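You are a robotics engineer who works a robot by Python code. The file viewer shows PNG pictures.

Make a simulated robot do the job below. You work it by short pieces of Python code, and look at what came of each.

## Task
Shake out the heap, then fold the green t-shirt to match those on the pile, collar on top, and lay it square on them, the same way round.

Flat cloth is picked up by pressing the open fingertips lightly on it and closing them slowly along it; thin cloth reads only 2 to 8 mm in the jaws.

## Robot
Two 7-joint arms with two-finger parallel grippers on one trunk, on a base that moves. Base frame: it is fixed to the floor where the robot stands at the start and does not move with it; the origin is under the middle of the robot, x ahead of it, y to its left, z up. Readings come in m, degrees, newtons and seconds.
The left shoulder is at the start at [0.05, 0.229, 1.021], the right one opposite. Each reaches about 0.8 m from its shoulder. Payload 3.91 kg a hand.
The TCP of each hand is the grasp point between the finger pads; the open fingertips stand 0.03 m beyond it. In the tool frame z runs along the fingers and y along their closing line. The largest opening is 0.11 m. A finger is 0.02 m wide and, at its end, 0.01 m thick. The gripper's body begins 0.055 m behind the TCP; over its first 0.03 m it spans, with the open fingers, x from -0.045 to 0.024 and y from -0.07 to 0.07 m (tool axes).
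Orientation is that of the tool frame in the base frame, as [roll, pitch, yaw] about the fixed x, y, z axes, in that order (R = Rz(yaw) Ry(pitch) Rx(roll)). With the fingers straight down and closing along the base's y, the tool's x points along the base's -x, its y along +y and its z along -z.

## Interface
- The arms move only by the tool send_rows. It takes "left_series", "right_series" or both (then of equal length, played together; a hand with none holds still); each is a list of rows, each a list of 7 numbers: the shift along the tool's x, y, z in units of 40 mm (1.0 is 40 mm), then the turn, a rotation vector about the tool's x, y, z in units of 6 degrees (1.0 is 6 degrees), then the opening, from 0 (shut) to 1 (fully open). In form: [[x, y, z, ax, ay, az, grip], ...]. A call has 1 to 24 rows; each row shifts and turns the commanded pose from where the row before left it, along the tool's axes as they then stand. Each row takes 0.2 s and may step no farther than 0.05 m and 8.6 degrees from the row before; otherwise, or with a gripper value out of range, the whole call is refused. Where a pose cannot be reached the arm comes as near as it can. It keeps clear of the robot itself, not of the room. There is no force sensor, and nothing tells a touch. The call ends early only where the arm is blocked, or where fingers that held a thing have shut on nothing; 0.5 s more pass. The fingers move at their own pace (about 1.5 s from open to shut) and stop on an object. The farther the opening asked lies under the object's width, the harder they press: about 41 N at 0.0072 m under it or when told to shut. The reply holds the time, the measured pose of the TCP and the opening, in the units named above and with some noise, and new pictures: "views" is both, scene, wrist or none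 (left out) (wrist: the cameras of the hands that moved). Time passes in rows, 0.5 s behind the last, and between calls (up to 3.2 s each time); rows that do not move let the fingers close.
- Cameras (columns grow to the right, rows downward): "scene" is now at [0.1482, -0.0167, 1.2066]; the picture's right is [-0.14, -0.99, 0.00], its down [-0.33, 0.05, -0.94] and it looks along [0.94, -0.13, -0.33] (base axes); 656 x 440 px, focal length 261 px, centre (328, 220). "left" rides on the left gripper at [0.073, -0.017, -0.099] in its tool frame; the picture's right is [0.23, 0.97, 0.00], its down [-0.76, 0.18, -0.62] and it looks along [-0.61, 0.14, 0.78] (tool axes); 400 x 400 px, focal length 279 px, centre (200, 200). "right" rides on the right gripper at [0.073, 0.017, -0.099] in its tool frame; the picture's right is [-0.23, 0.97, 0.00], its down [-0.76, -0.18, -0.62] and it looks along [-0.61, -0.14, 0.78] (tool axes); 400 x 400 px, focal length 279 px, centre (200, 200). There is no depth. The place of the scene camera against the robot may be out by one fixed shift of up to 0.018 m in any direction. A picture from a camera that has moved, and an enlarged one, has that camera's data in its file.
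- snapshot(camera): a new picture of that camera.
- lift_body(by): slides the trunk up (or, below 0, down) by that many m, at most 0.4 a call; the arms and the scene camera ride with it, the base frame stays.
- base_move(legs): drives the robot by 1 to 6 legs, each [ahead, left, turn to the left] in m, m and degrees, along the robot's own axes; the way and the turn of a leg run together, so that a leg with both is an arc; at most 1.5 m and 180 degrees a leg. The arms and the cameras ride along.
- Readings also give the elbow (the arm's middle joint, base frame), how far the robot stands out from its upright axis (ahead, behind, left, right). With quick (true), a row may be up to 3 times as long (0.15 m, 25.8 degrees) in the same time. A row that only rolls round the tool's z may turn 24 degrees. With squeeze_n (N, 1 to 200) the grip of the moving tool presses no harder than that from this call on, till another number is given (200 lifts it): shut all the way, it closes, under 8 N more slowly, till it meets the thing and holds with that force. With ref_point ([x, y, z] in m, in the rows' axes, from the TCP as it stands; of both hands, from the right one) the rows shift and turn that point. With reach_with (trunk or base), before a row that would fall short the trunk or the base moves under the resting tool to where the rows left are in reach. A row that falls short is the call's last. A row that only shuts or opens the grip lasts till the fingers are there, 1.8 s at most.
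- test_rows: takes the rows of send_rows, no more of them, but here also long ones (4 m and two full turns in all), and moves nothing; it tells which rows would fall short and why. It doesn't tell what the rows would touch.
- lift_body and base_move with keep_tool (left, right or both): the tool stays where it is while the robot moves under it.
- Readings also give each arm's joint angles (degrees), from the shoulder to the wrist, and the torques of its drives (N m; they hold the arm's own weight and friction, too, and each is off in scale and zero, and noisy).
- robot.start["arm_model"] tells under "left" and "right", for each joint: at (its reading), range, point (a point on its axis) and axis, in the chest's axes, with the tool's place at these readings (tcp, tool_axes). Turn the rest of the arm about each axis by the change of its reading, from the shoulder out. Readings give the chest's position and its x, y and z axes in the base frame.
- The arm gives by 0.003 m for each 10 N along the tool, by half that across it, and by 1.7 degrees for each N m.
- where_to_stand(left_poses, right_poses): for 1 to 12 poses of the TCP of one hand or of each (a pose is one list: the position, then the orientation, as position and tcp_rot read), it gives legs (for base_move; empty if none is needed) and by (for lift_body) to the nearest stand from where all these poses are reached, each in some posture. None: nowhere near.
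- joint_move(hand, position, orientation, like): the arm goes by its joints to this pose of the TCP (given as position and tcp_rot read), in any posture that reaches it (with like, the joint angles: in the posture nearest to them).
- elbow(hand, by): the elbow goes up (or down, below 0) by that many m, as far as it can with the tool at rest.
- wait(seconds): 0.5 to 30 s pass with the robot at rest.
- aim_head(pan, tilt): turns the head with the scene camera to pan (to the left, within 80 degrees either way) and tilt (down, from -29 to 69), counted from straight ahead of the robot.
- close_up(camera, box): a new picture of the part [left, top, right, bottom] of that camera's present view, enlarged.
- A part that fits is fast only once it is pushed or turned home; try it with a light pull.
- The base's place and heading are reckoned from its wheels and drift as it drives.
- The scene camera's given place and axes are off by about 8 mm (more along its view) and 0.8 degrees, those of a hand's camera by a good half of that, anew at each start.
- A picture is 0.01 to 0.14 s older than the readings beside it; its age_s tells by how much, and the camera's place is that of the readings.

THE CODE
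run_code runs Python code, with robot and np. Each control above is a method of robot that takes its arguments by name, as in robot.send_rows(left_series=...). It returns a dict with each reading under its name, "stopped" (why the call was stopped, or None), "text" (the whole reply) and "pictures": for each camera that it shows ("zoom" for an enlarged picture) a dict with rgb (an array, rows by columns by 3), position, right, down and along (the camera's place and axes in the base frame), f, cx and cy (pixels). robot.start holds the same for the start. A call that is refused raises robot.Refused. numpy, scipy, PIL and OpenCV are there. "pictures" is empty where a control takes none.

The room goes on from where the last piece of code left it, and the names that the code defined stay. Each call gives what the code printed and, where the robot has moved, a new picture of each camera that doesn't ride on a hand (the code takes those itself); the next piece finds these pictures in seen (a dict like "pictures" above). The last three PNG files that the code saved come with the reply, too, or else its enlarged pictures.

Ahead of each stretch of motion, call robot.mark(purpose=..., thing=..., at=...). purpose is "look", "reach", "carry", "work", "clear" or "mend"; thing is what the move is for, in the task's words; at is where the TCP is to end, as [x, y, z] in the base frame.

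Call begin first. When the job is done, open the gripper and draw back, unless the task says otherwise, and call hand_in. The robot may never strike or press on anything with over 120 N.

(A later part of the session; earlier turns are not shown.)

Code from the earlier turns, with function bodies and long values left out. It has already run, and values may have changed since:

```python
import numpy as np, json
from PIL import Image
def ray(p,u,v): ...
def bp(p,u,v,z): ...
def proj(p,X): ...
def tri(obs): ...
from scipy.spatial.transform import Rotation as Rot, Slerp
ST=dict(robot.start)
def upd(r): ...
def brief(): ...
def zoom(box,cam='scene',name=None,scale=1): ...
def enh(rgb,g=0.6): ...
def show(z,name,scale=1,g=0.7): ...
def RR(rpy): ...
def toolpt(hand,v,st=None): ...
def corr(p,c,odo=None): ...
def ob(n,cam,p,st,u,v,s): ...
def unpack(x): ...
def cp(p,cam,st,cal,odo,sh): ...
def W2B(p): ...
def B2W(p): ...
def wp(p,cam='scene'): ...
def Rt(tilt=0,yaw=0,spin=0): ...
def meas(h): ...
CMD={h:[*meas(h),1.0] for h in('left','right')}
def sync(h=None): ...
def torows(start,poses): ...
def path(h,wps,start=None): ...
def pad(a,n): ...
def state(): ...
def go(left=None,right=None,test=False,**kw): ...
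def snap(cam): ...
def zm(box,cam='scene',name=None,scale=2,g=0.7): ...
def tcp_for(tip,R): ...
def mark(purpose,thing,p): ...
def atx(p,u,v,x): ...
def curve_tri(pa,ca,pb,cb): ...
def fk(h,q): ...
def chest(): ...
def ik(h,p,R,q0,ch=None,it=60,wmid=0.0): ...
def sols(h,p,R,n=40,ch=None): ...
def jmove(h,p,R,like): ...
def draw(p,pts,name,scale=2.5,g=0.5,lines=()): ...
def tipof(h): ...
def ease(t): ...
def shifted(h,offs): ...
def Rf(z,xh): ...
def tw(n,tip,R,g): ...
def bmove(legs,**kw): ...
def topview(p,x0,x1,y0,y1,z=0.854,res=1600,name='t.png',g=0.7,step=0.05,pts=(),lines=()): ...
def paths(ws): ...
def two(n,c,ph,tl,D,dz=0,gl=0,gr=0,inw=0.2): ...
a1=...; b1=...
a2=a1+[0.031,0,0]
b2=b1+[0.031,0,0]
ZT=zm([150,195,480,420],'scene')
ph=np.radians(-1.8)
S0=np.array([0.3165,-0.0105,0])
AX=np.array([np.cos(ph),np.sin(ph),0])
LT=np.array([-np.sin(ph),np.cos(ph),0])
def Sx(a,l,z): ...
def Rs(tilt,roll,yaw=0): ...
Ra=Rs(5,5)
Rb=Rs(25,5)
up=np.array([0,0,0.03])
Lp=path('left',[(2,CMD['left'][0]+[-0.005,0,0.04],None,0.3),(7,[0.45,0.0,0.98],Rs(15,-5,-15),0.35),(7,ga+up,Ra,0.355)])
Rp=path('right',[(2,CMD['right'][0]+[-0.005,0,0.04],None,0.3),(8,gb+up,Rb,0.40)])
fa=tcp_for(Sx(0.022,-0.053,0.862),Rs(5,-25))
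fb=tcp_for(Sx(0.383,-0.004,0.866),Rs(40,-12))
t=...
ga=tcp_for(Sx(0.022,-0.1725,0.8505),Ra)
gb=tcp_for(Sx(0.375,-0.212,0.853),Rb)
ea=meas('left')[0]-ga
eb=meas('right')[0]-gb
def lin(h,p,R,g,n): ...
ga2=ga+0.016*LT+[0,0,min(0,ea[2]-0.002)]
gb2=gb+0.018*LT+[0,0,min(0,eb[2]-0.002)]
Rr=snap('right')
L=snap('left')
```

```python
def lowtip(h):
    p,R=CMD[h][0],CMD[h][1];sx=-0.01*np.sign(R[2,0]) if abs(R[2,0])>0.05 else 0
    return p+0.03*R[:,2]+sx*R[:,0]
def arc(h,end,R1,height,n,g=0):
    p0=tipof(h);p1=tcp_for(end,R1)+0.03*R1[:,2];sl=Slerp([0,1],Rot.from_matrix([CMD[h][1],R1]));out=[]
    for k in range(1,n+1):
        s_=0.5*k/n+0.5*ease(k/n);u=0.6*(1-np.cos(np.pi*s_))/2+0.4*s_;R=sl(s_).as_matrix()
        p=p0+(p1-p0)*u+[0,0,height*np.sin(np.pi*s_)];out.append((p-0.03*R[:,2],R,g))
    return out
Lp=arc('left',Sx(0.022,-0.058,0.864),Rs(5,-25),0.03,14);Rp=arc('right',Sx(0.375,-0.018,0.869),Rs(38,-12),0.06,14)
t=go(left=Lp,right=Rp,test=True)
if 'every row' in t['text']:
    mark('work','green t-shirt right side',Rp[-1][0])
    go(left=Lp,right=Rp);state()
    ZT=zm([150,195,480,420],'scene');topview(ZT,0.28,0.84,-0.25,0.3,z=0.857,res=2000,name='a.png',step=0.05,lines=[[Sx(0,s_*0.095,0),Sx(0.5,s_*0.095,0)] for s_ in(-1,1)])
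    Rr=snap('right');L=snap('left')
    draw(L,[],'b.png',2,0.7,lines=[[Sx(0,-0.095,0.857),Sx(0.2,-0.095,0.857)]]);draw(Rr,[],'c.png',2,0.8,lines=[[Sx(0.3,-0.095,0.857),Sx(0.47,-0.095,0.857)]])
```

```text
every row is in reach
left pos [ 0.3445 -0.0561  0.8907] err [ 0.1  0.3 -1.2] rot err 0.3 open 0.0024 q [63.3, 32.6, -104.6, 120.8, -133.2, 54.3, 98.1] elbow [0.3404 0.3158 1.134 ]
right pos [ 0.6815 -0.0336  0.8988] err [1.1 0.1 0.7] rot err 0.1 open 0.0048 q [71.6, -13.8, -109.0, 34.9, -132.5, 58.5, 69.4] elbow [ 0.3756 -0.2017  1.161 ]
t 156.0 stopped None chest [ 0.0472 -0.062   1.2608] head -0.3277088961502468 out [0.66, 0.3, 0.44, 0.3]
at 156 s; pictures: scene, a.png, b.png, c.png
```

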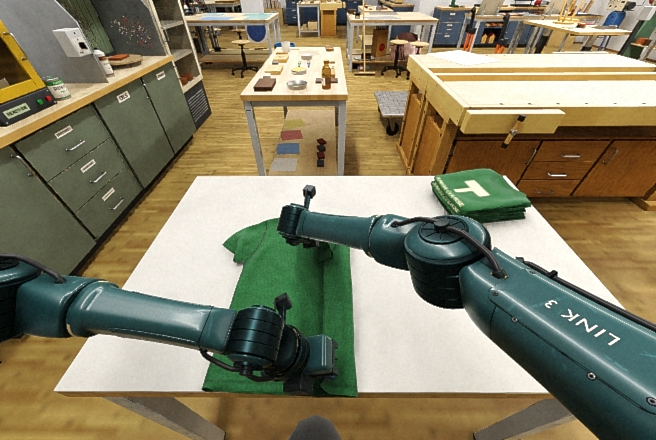

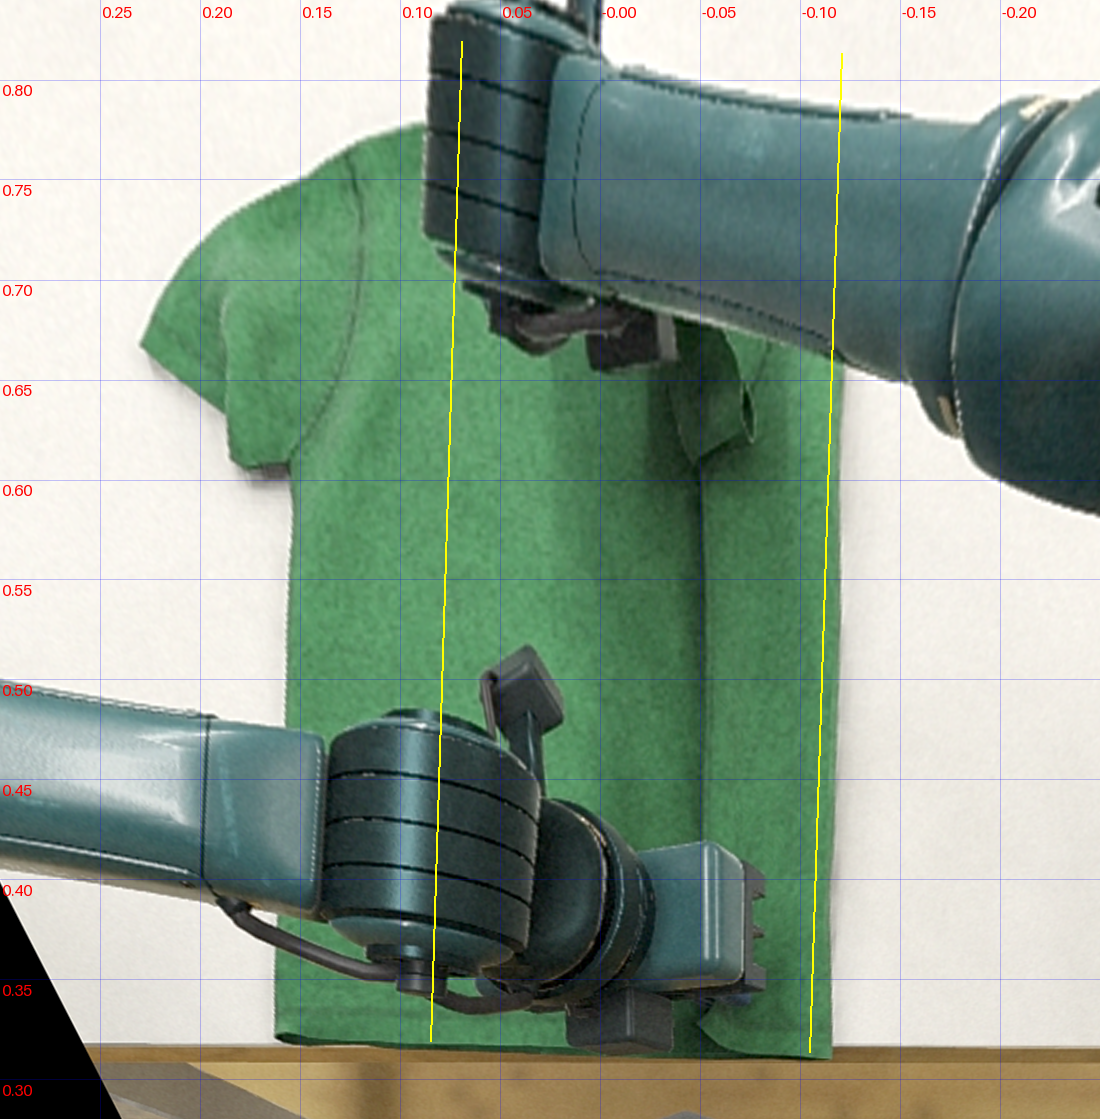

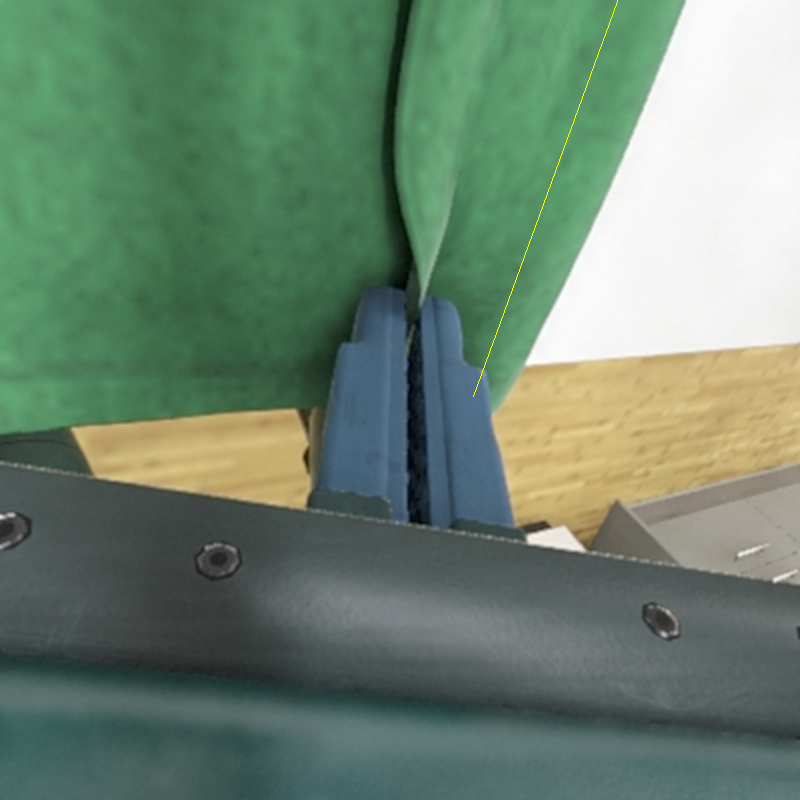

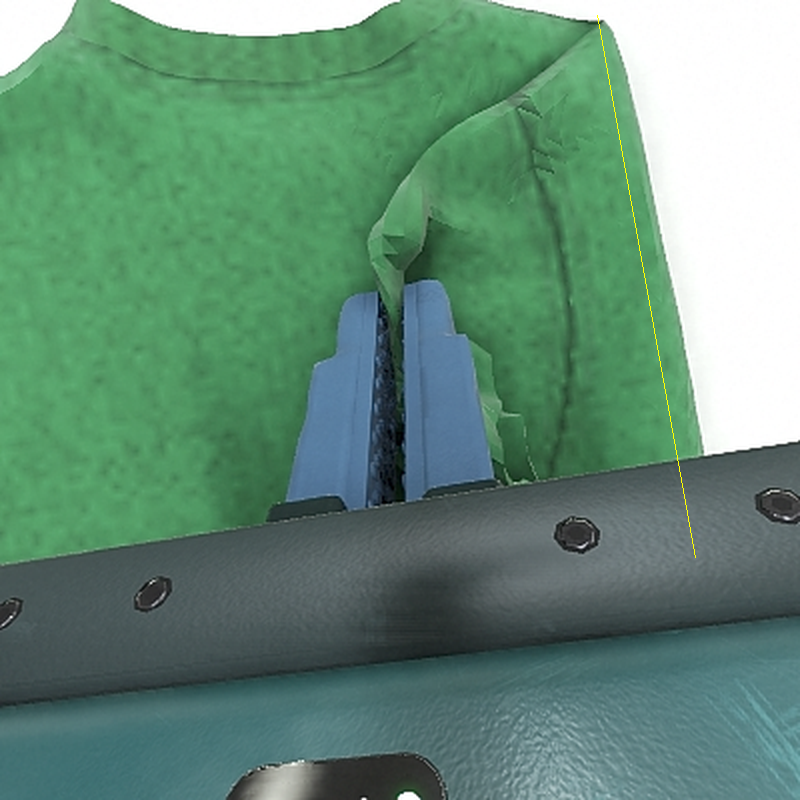

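```python
Rl=Rs(5,-25);Rr_=Rs(38,-12)
la=tcp_for(Sx(0.022,-0.038,0.862),Rl);rb=tcp_for(Sx(0.375,-0.009,0.868),Rr_)
Lp=path('left',[(3,la,Rl,0),(3,la+[0,0,0.005],Rl,0.27),(3,la+0.018*LT+[0,0,0.008],Rl,0.3),(3,la+0.04*LT+[0,0,0.06],Rl,0.3),(6,[0.45,0.2,1.02],Rs(15,0,-20),0.35)])
Rp=path('right',[(3,rb,Rr_,0),(3,rb+[0,0,0.003],Rr_,0.27),(3,rb+0.022*LT+[-0.005,0,0.008],Rr_,0.3),(3,rb+0.025*LT+[-0.03,0,0.06],Rr_,0.3),(6,[0.52,-0.16,1.02],Rs(20,0,20),0.35)])
t=go(left=Lp,right=Rp,test=True)
if 'every row' in t['text']:
    mark('work','green t-shirt right side',rb);go(left=Lp[:3],right=Rp[:3])
    mark('clear','green t-shirt right side',Rp[-1][0]);go(left=Lp[3:],right=Rp[3:]);state()
    ZT=zm([170,195,440,410],'scene','b.png',2.4,0.6);topview(ZT,0.28,0.84,-0.25,0.3,z=0.857,res=2000,name='a.png',step=0.05,lines=[[Sx(0,s_*0.095,0),Sx(0.5,s_*0.095,0)] for s_ in(-1,1)])
```

```text
every row is in reach
left pos [0.4497 0.2001 1.019 ] err [-0.3  0.1 -1. ] rot err 0.2 open 0.0372 q [92.8, 70.4, -105.3, 125.4, -105.6, 66.9, 36.9] elbow [0.2232 0.4511 1.2609]
right pos [ 0.5207 -0.16    1.0202] err [0.7 0.  0.2] rot err 0.3 open 0.0388 q [89.1, 35.8, -100.4, 109.5, -112.0, 69.1, 60.4] elbow [ 0.3569 -0.4581  1.252 ]
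t 161.1 stopped None chest [ 0.0469 -0.0621  1.2604] head -0.3277088961502468 out [0.53, 0.3, 0.58, 0.46]
at 161 s; pictures: scene, b.png, a.png
```

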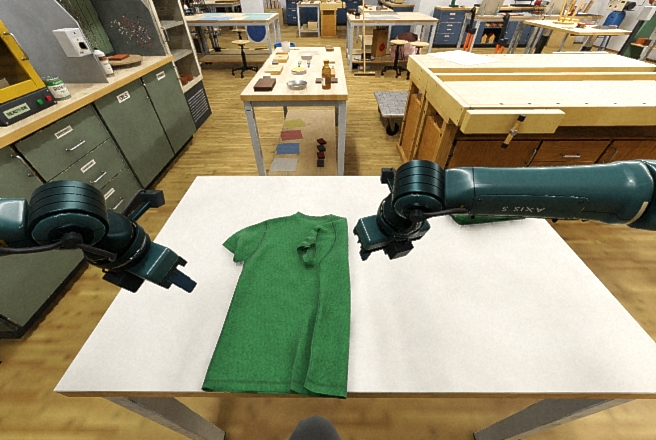

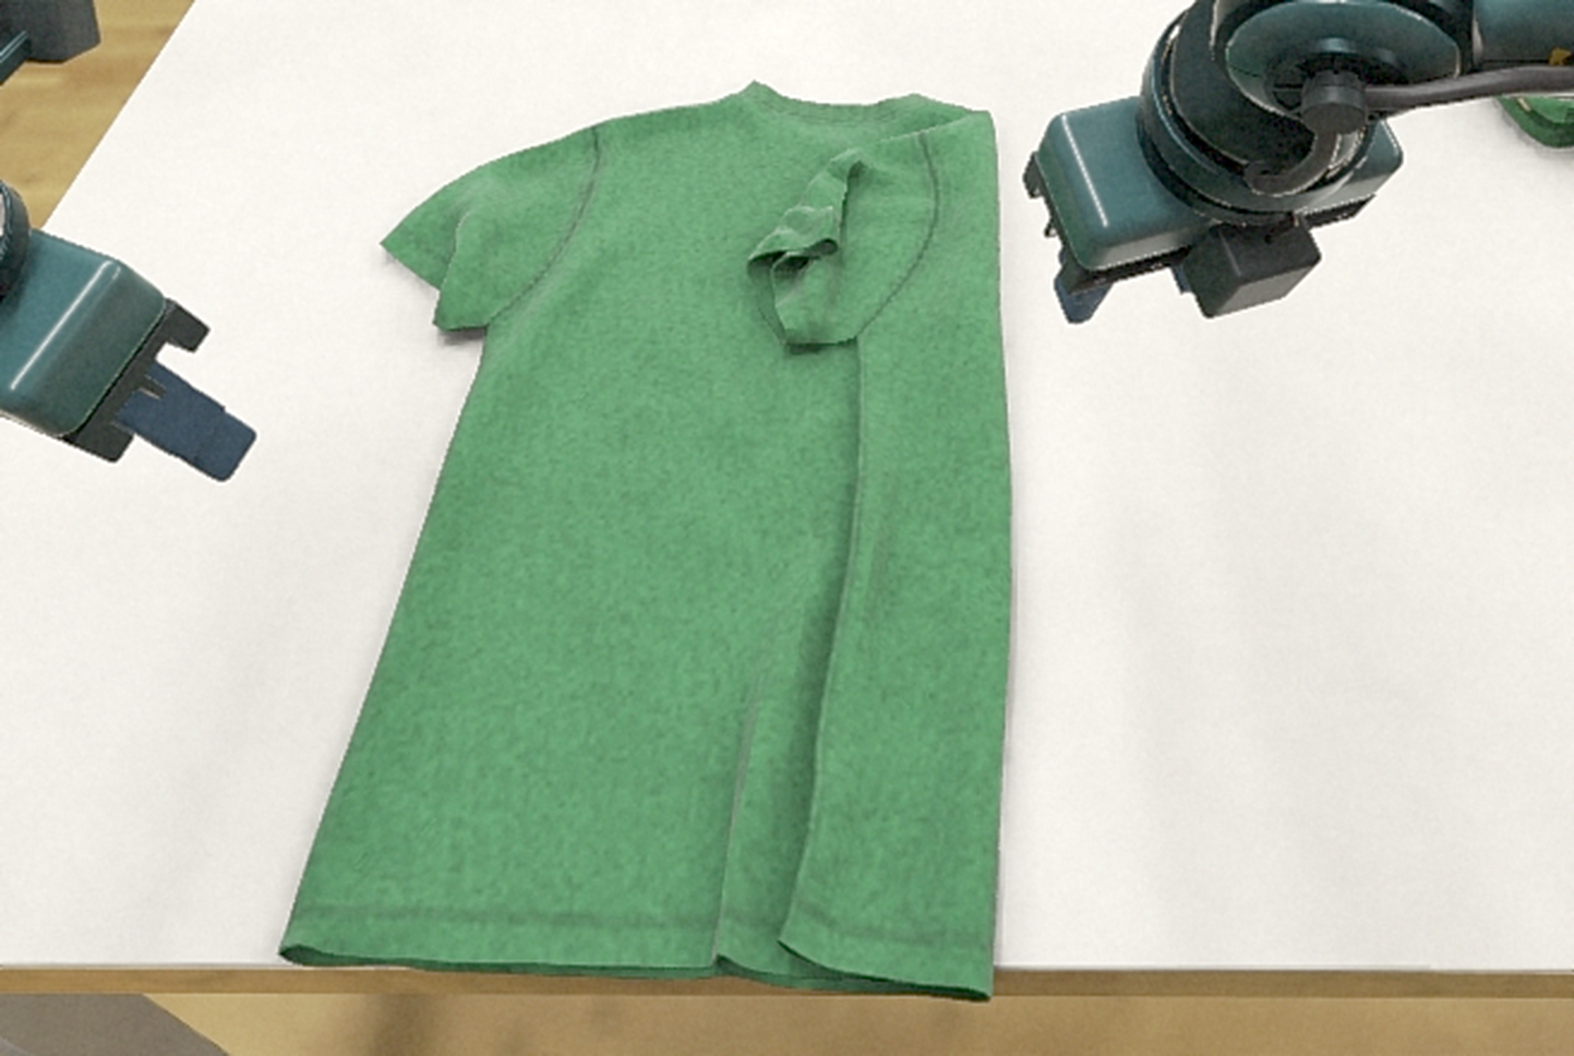

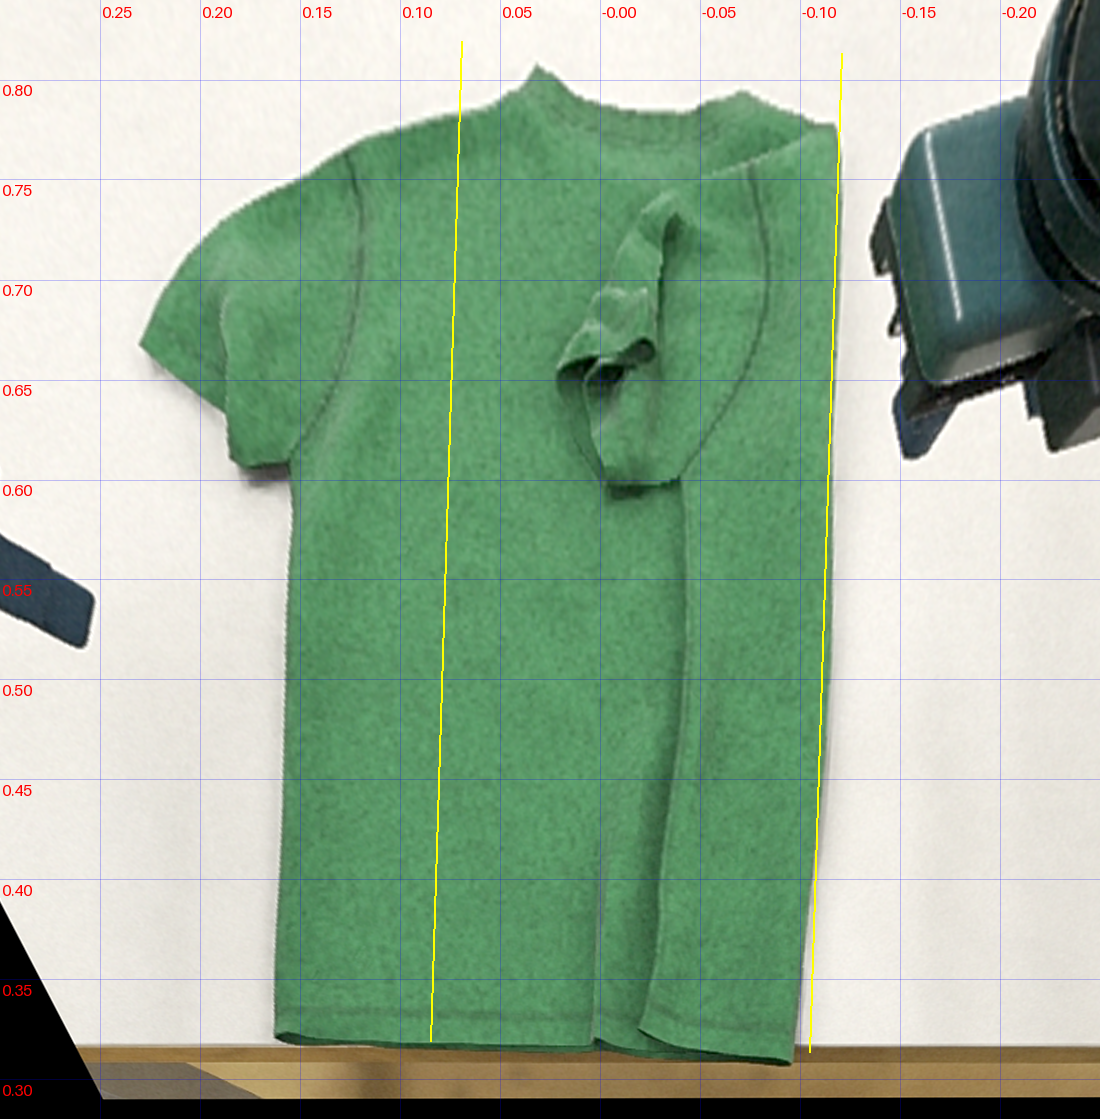

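```python
mark('reach','green t-shirt left side',Sx(0.368,0.238,0.885))
bmove([[0.025,0.05,0]])
Ra=Rs(25,-5);Rb=Rs(5,-5)
ga=tcp_for(Sx(0.368,0.238,0.850),Ra);gb=tcp_for(Sx(0.026,0.169,0.853),Rb)
Lp=path('left',[(10,ga+up,Ra,0.37)]);Rp=path('right',[(5,[0.43,0.03,0.98],Rs(12,0,10),0.355),(7,gb+up,Rb,0.355)])
fa=tcp_for(Sx(0.368,-0.03,0.875),Rs(35,15));fb=tcp_for(Sx(0.026,0.046,0.868),Rs(5,25))
t=go(left=pad(Lp,12)+path('left',[(2,ga,Ra,0),(6,fa,Rs(35,15),0)],Lp[-1]),right=Rp+path('right',[(2,gb,Rb,0),(6,fb,Rs(5,25),0)],Rp[-1]),test=True)
if 'every row' in t['text']:
    go(left=Lp,right=Rp);state()
    Rr=snap('right');L=snap('left')
    draw(L,[Sx(0.368,0.218,0.855),Sx(0.368,0.258,0.851)],'a.png',2.5,0.7)
    draw(Rr,[Sx(0.026,0.1495,0.854),Sx(0.026,0.1885,0.851),Sx(0,0.174,0.854)],'b.png',2.5,0.8)
```

```text
every row is in reach
left pos [0.6883 0.2184 0.9115] err [ 0.1 -0.3  0.2] rot err 0.2 open 0.04 q [77.5, 37.6, -102.8, 72.9, -108.9, 45.2, 45.4] elbow [0.3766 0.3898 1.1981]
right pos [0.3542 0.1603 0.9136] err [-1.   0.3 -0. ] rot err 0.2 open 0.0388 q [70.1, -20.7, -103.9, 79.2, -110.6, 86.4, 105.1] elbow [ 0.3865 -0.1142  1.1581]
t 165.4 stopped None chest [ 0.0734 -0.0107  1.2585] head -0.527708896150247 out [0.66, 0.3, 0.47, 0.3]
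at 165 s; pictures: scene, a.png, b.png
```

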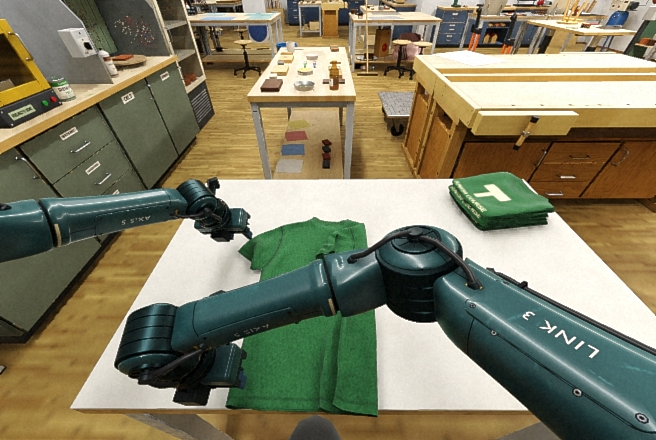

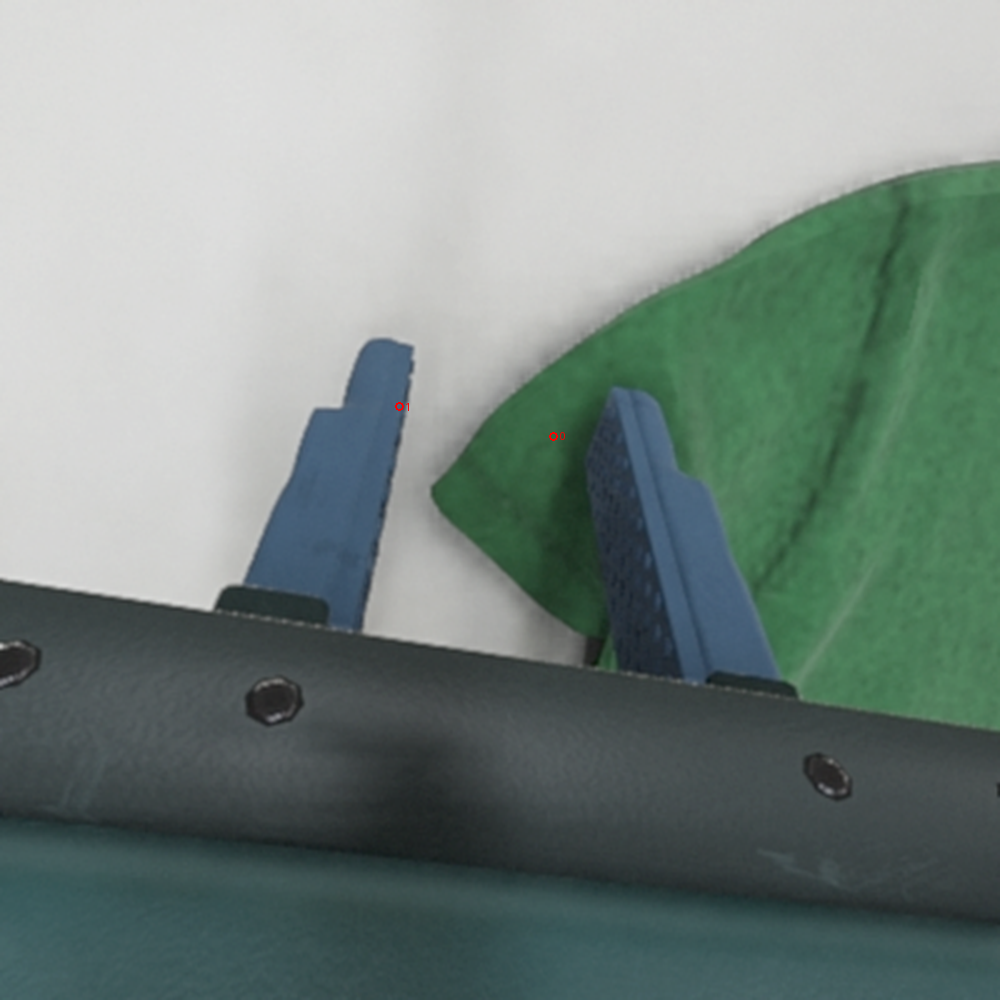

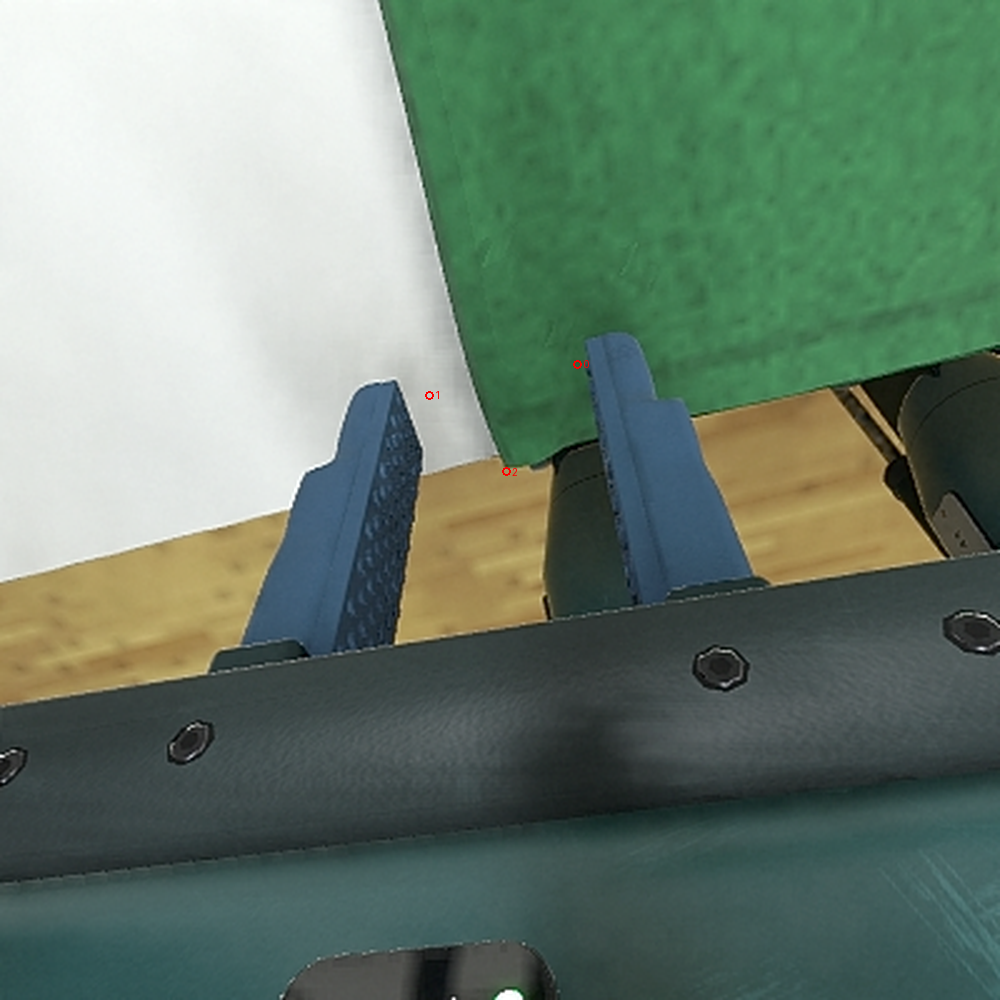

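```python
ga=tcp_for(Sx(0.363,0.232,0.850),Ra);gb=tcp_for(Sx(0.027,0.168,0.853),Rb)
mark('reach','green t-shirt left side',ga)
go(left=path('left',[(3,ga,Ra,0.37),(1,None,None,None)]),right=path('right',[(3,gb,Rb,0.355),(1,None,None,None)]))
ea=meas('left')[0]-ga;eb=meas('right')[0]-gb;print(ea,eb)
ga2=ga-0.0165*LT+[0,0,min(0,ea[2]-0.002)];gb2=gb-0.016*LT+[0,0,min(0,eb[2]-0.002)]
go(left=pad(lin('left',ga2,Ra,0,5),8),right=lin('right',gb2,Rb,0,5));print(ST['left_opening'],ST['right_opening'])
Rr=snap('right');L=snap('left')
Image.fromarray(np.hstack([enh(L['rgb'],.7),enh(Rr['rgb'],.8)])).resize((1600,800),Image.LANCZOS).save('d.png')
if min(ST['left_opening'],ST['right_opening'])>0.0015:
    Lp=arc('left',Sx(0.363,-0.012,0.882),Rs(33,15),0.065,14);Rp=arc('right',Sx(0.027,0.052,0.870),Rs(5,25),0.028,14)
    mark('work','green t-shirt left side',Lp[-1][0])
    go(left=Lp,right=Rp);state()
    ZT=zm([170,195,480,430],'scene');topview(ZT,0.28,0.84,-0.25,0.3,z=0.857,res=2000,name='a.png',step=0.05,lines=[[Sx(0,s_*0.095,0),Sx(0.5,s_*0.095,0)] for s_ in(-1,1)])
    Rr=snap('right');L=snap('left')
    draw(Rr,[],'b.png',2,0.7,lines=[[Sx(0,0.095,0.857),Sx(0.2,0.095,0.857)]]);draw(L,[],'c.png',2,0.8,lines=[[Sx(0.3,0.095,0.857),Sx(0.47,0.095,0.857)]])
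```

```text
[-0.0001  0.0007  0.0023] [-0.0008  0.0001  0.0019]
0.0024 0.0024
left pos [ 0.6703 -0.0415  0.912 ] err [-0.4  0.1  0.4] rot err 0.2 open 0.0024 q [76.3, -7.3, -109.9, 52.2, -129.1, 67.4, 71.8] elbow [0.419  0.1576 1.181 ]
right pos [0.3517 0.027  0.8978] err [-0.4 -0.4 -0.1] rot err 0.2 open 0.0024 q [66.0, 22.0, -107.9, 119.9, -137.0, 57.5, 112.2] elbow [ 0.3877 -0.3409  1.1349]
t 171.5 stopped None chest [ 0.0733 -0.0104  1.2598] head -0.42770889615024643 out [0.62, 0.3, 0.3, 0.39]
at 172 s; pictures: scene, a.png, b.png, c.png
```

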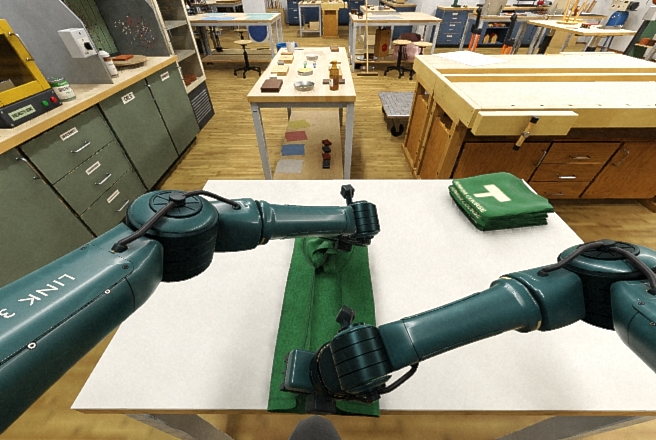

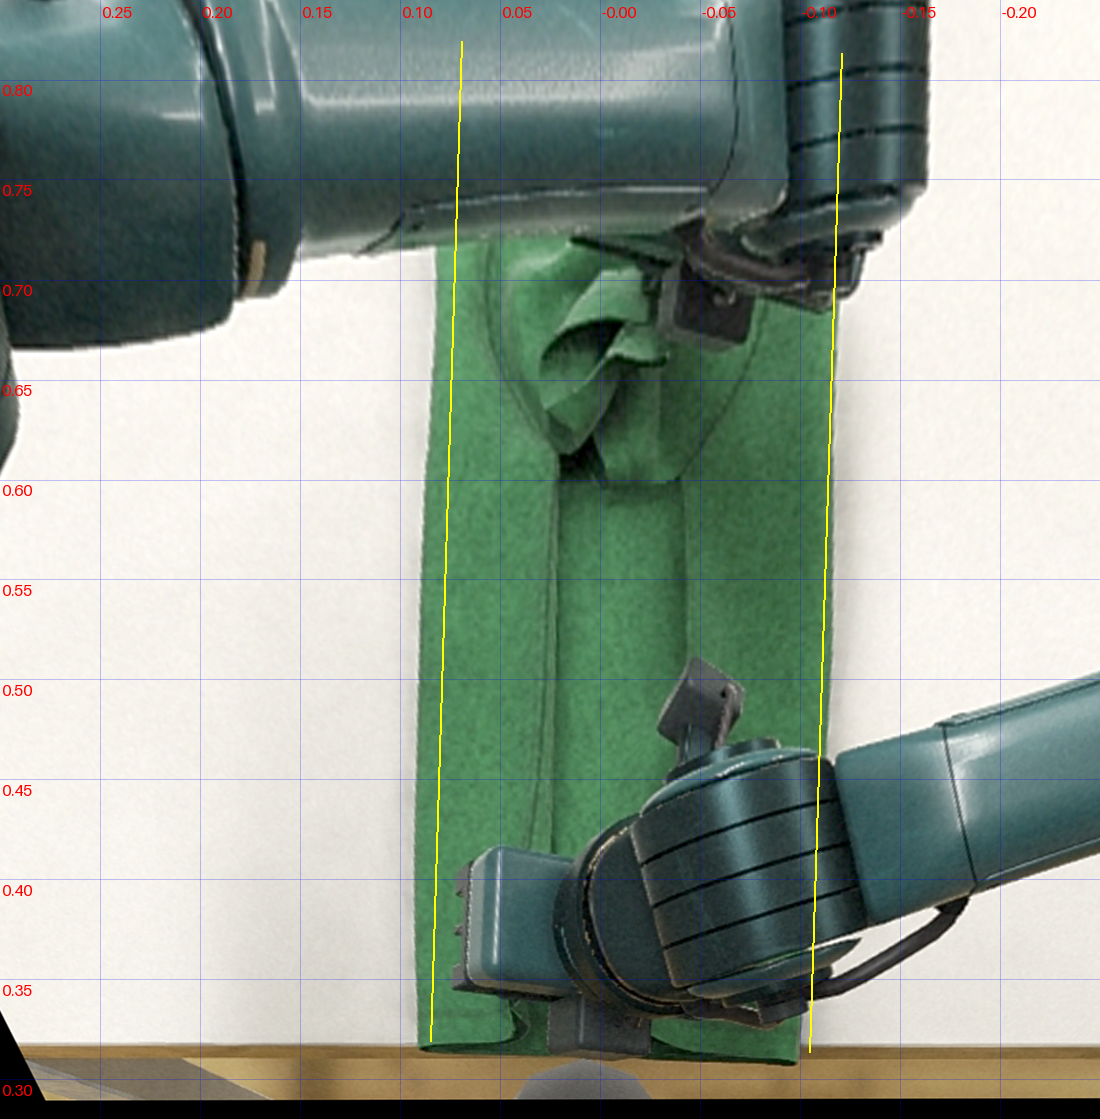

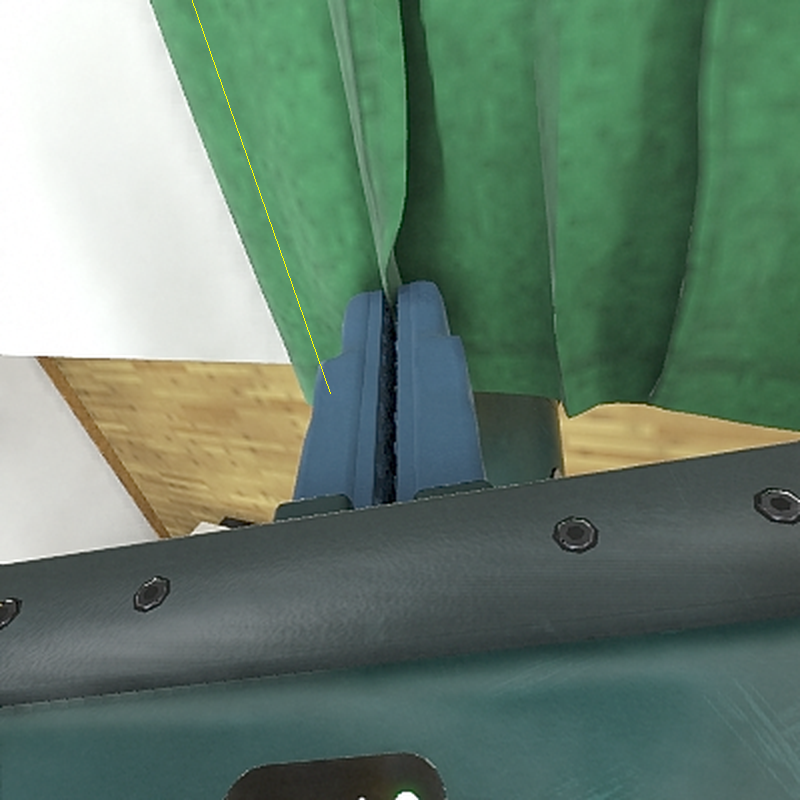

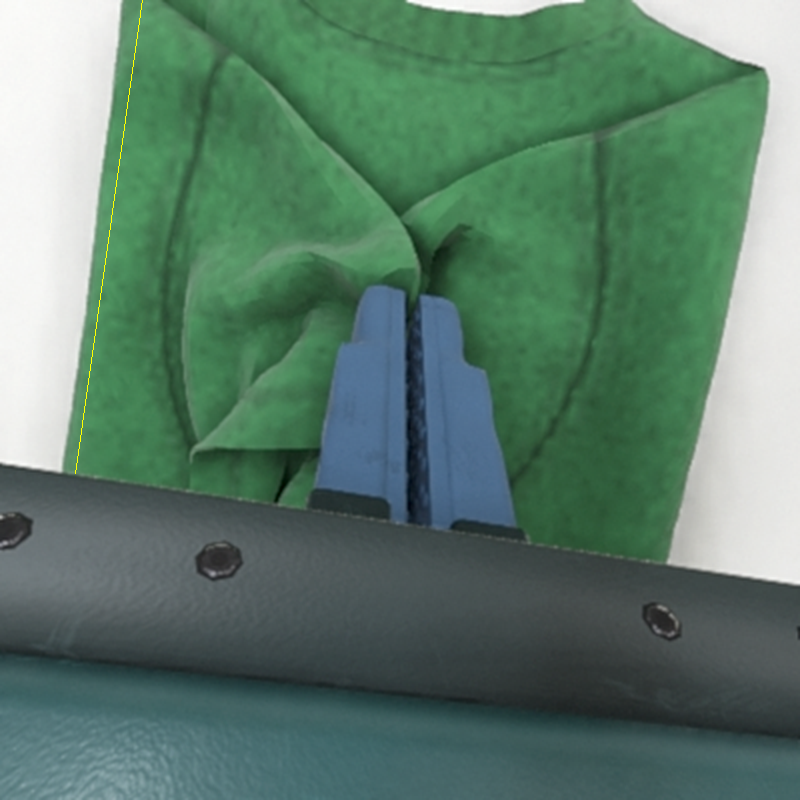

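```python
Rl=Rs(33,15);Rr_=Rs(5,25)
la=tcp_for(Sx(0.372,-0.040,0.879),Rl);rb=tcp_for(Sx(0.025,0.043,0.869),Rr_)
mark('work','green t-shirt left side',la)
go(left=path('left',[(4,la,Rl,0)]),right=path('right',[(4,rb,Rr_,0)]))
ZT=zm([170,195,480,430],'scene');topview(ZT,0.28,0.84,-0.25,0.3,z=0.857,res=2000,name='a.png',step=0.05,lines=[[Sx(0,s_*0.095,0),Sx(0.5,s_*0.095,0)] for s_ in(-1,1)])
L=snap('left');draw(L,[],'c.png',2,0.8,lines=[[Sx(0.3,s_*0.095,0.857),Sx(0.47,s_*0.095,0.857)] for s_ in(-1,1)])
```

```text
at 173 s; pictures: scene, a.png, c.png
```

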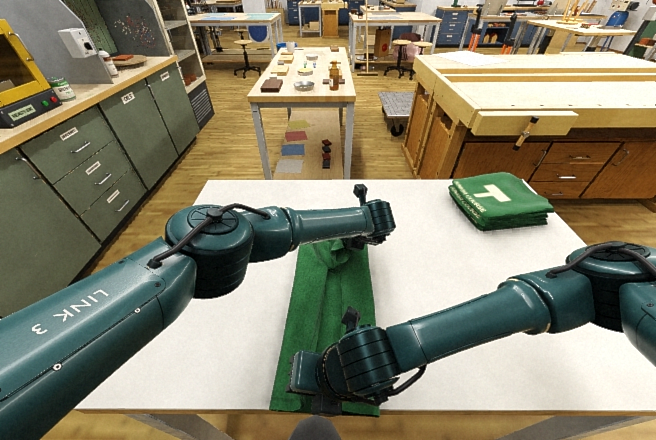

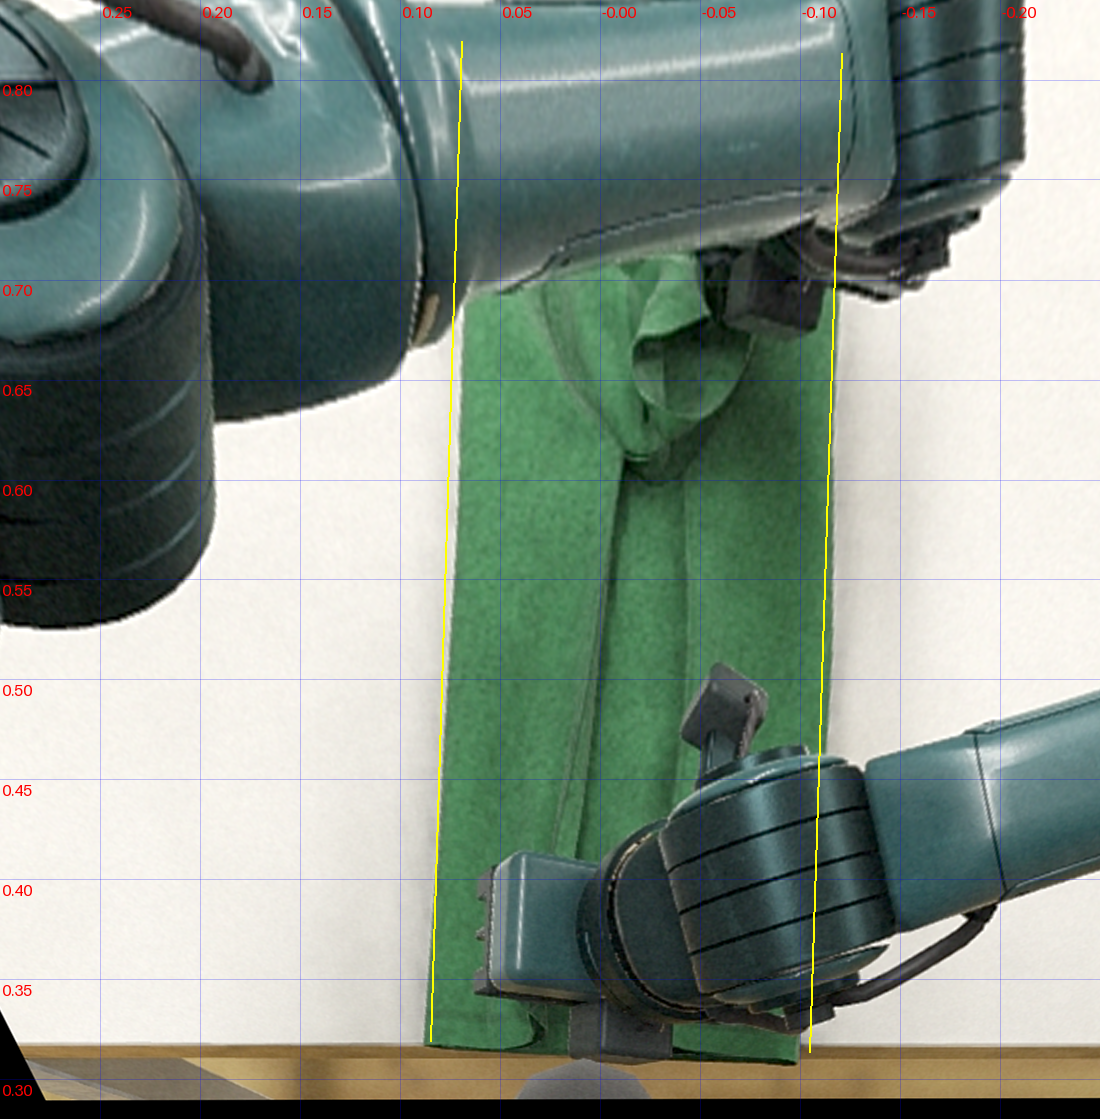

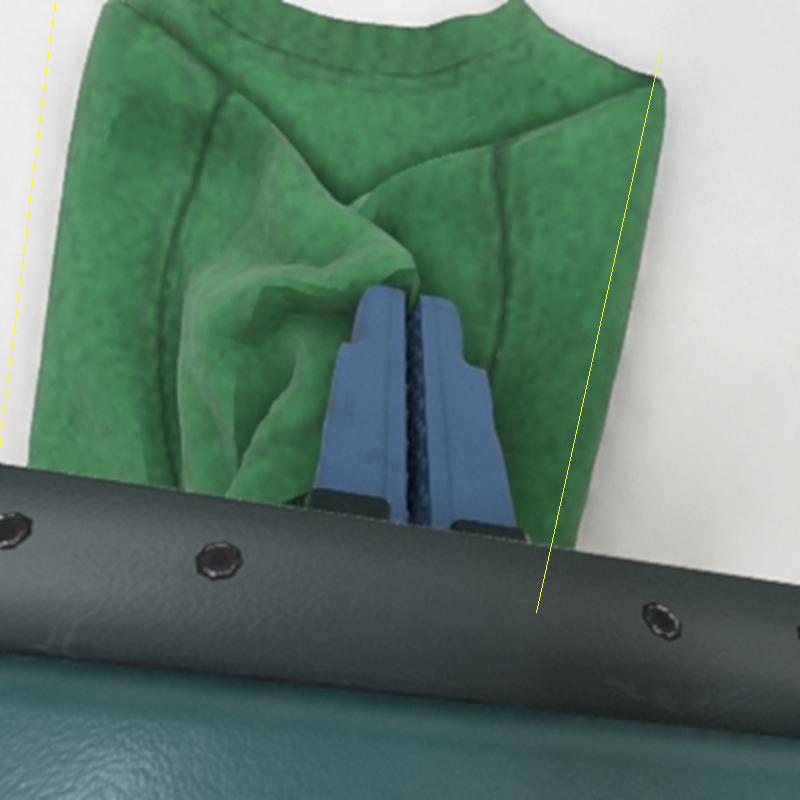

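```python
la=tcp_for(Sx(0.372,-0.035,0.875),Rl);rb=tcp_for(Sx(0.025,0.044,0.866),Rr_)
Lp=path('left',[(1,la,Rl,0),(3,la+[0,0,0.002],Rl,0.27),(3,la-0.02*LT+[0,0,0.005],Rl,0.3),(3,la-0.015*LT+[-0.02,0,0.06],Rl,0.3),(8,[0.66,0.16,1.0],Rs(32,-5),0.45)])
Rp=path('right',[(1,rb,Rr_,0),(3,rb+[0,0,0.006],Rr_,0.25),(3,rb-0.016*LT+[0,0,0.009],Rr_,0.25),(3,rb-0.035*LT+[0.01,0,0.06],Rr_,0.3),(8,[0.66,-0.21,1.0],Rs(32,5),0.45)])
t=go(left=Lp,right=Rp,test=True)
if 'every row' in t['text']:
    mark('clear','green t-shirt left side',Lp[-1][0]);go(left=Lp,right=Rp);state()
    ZT=zm([200,200,470,425],'scene','b.png',2.4,0.6);topview(ZT,0.28,0.84,-0.25,0.25,z=0.857,res=2000,name='a.png',step=0.05,lines=[[Sx(0,s_*0.095,0),Sx(0.5,s_*0.095,0)] for s_ in(-1,1)])
    Rr=snap('right');L=snap('left')
    Image.fromarray(np.hstack([enh(L['rgb'],.7),enh(Rr['rgb'],.8)])).resize((1600,800),Image.LANCZOS).save('c.png')
```

```text
every row is in reach
left pos [0.6602 0.1598 1.0005] err [ 0.2 -0.2  0.5] rot err 0.4 open 0.0496 q [86.3, 40.2, -102.7, 93.4, -121.7, 54.3, 66.0] elbow [0.3746 0.4009 1.239 ]
right pos [ 0.6589 -0.2094  1.0004] err [-1.1  0.6  0.4] rot err 0.2 open 0.0492 q [89.7, 41.4, -107.6, 93.3, -120.2, 51.9, 68.9] elbow [ 0.3647 -0.4328  1.252 ]
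t 177.9 stopped None chest [ 0.0733 -0.0105  1.2596] head -0.42770889615024643 out [0.61, 0.3, 0.48, 0.49]
at 178 s; pictures: scene, b.png, a.png, c.png
```

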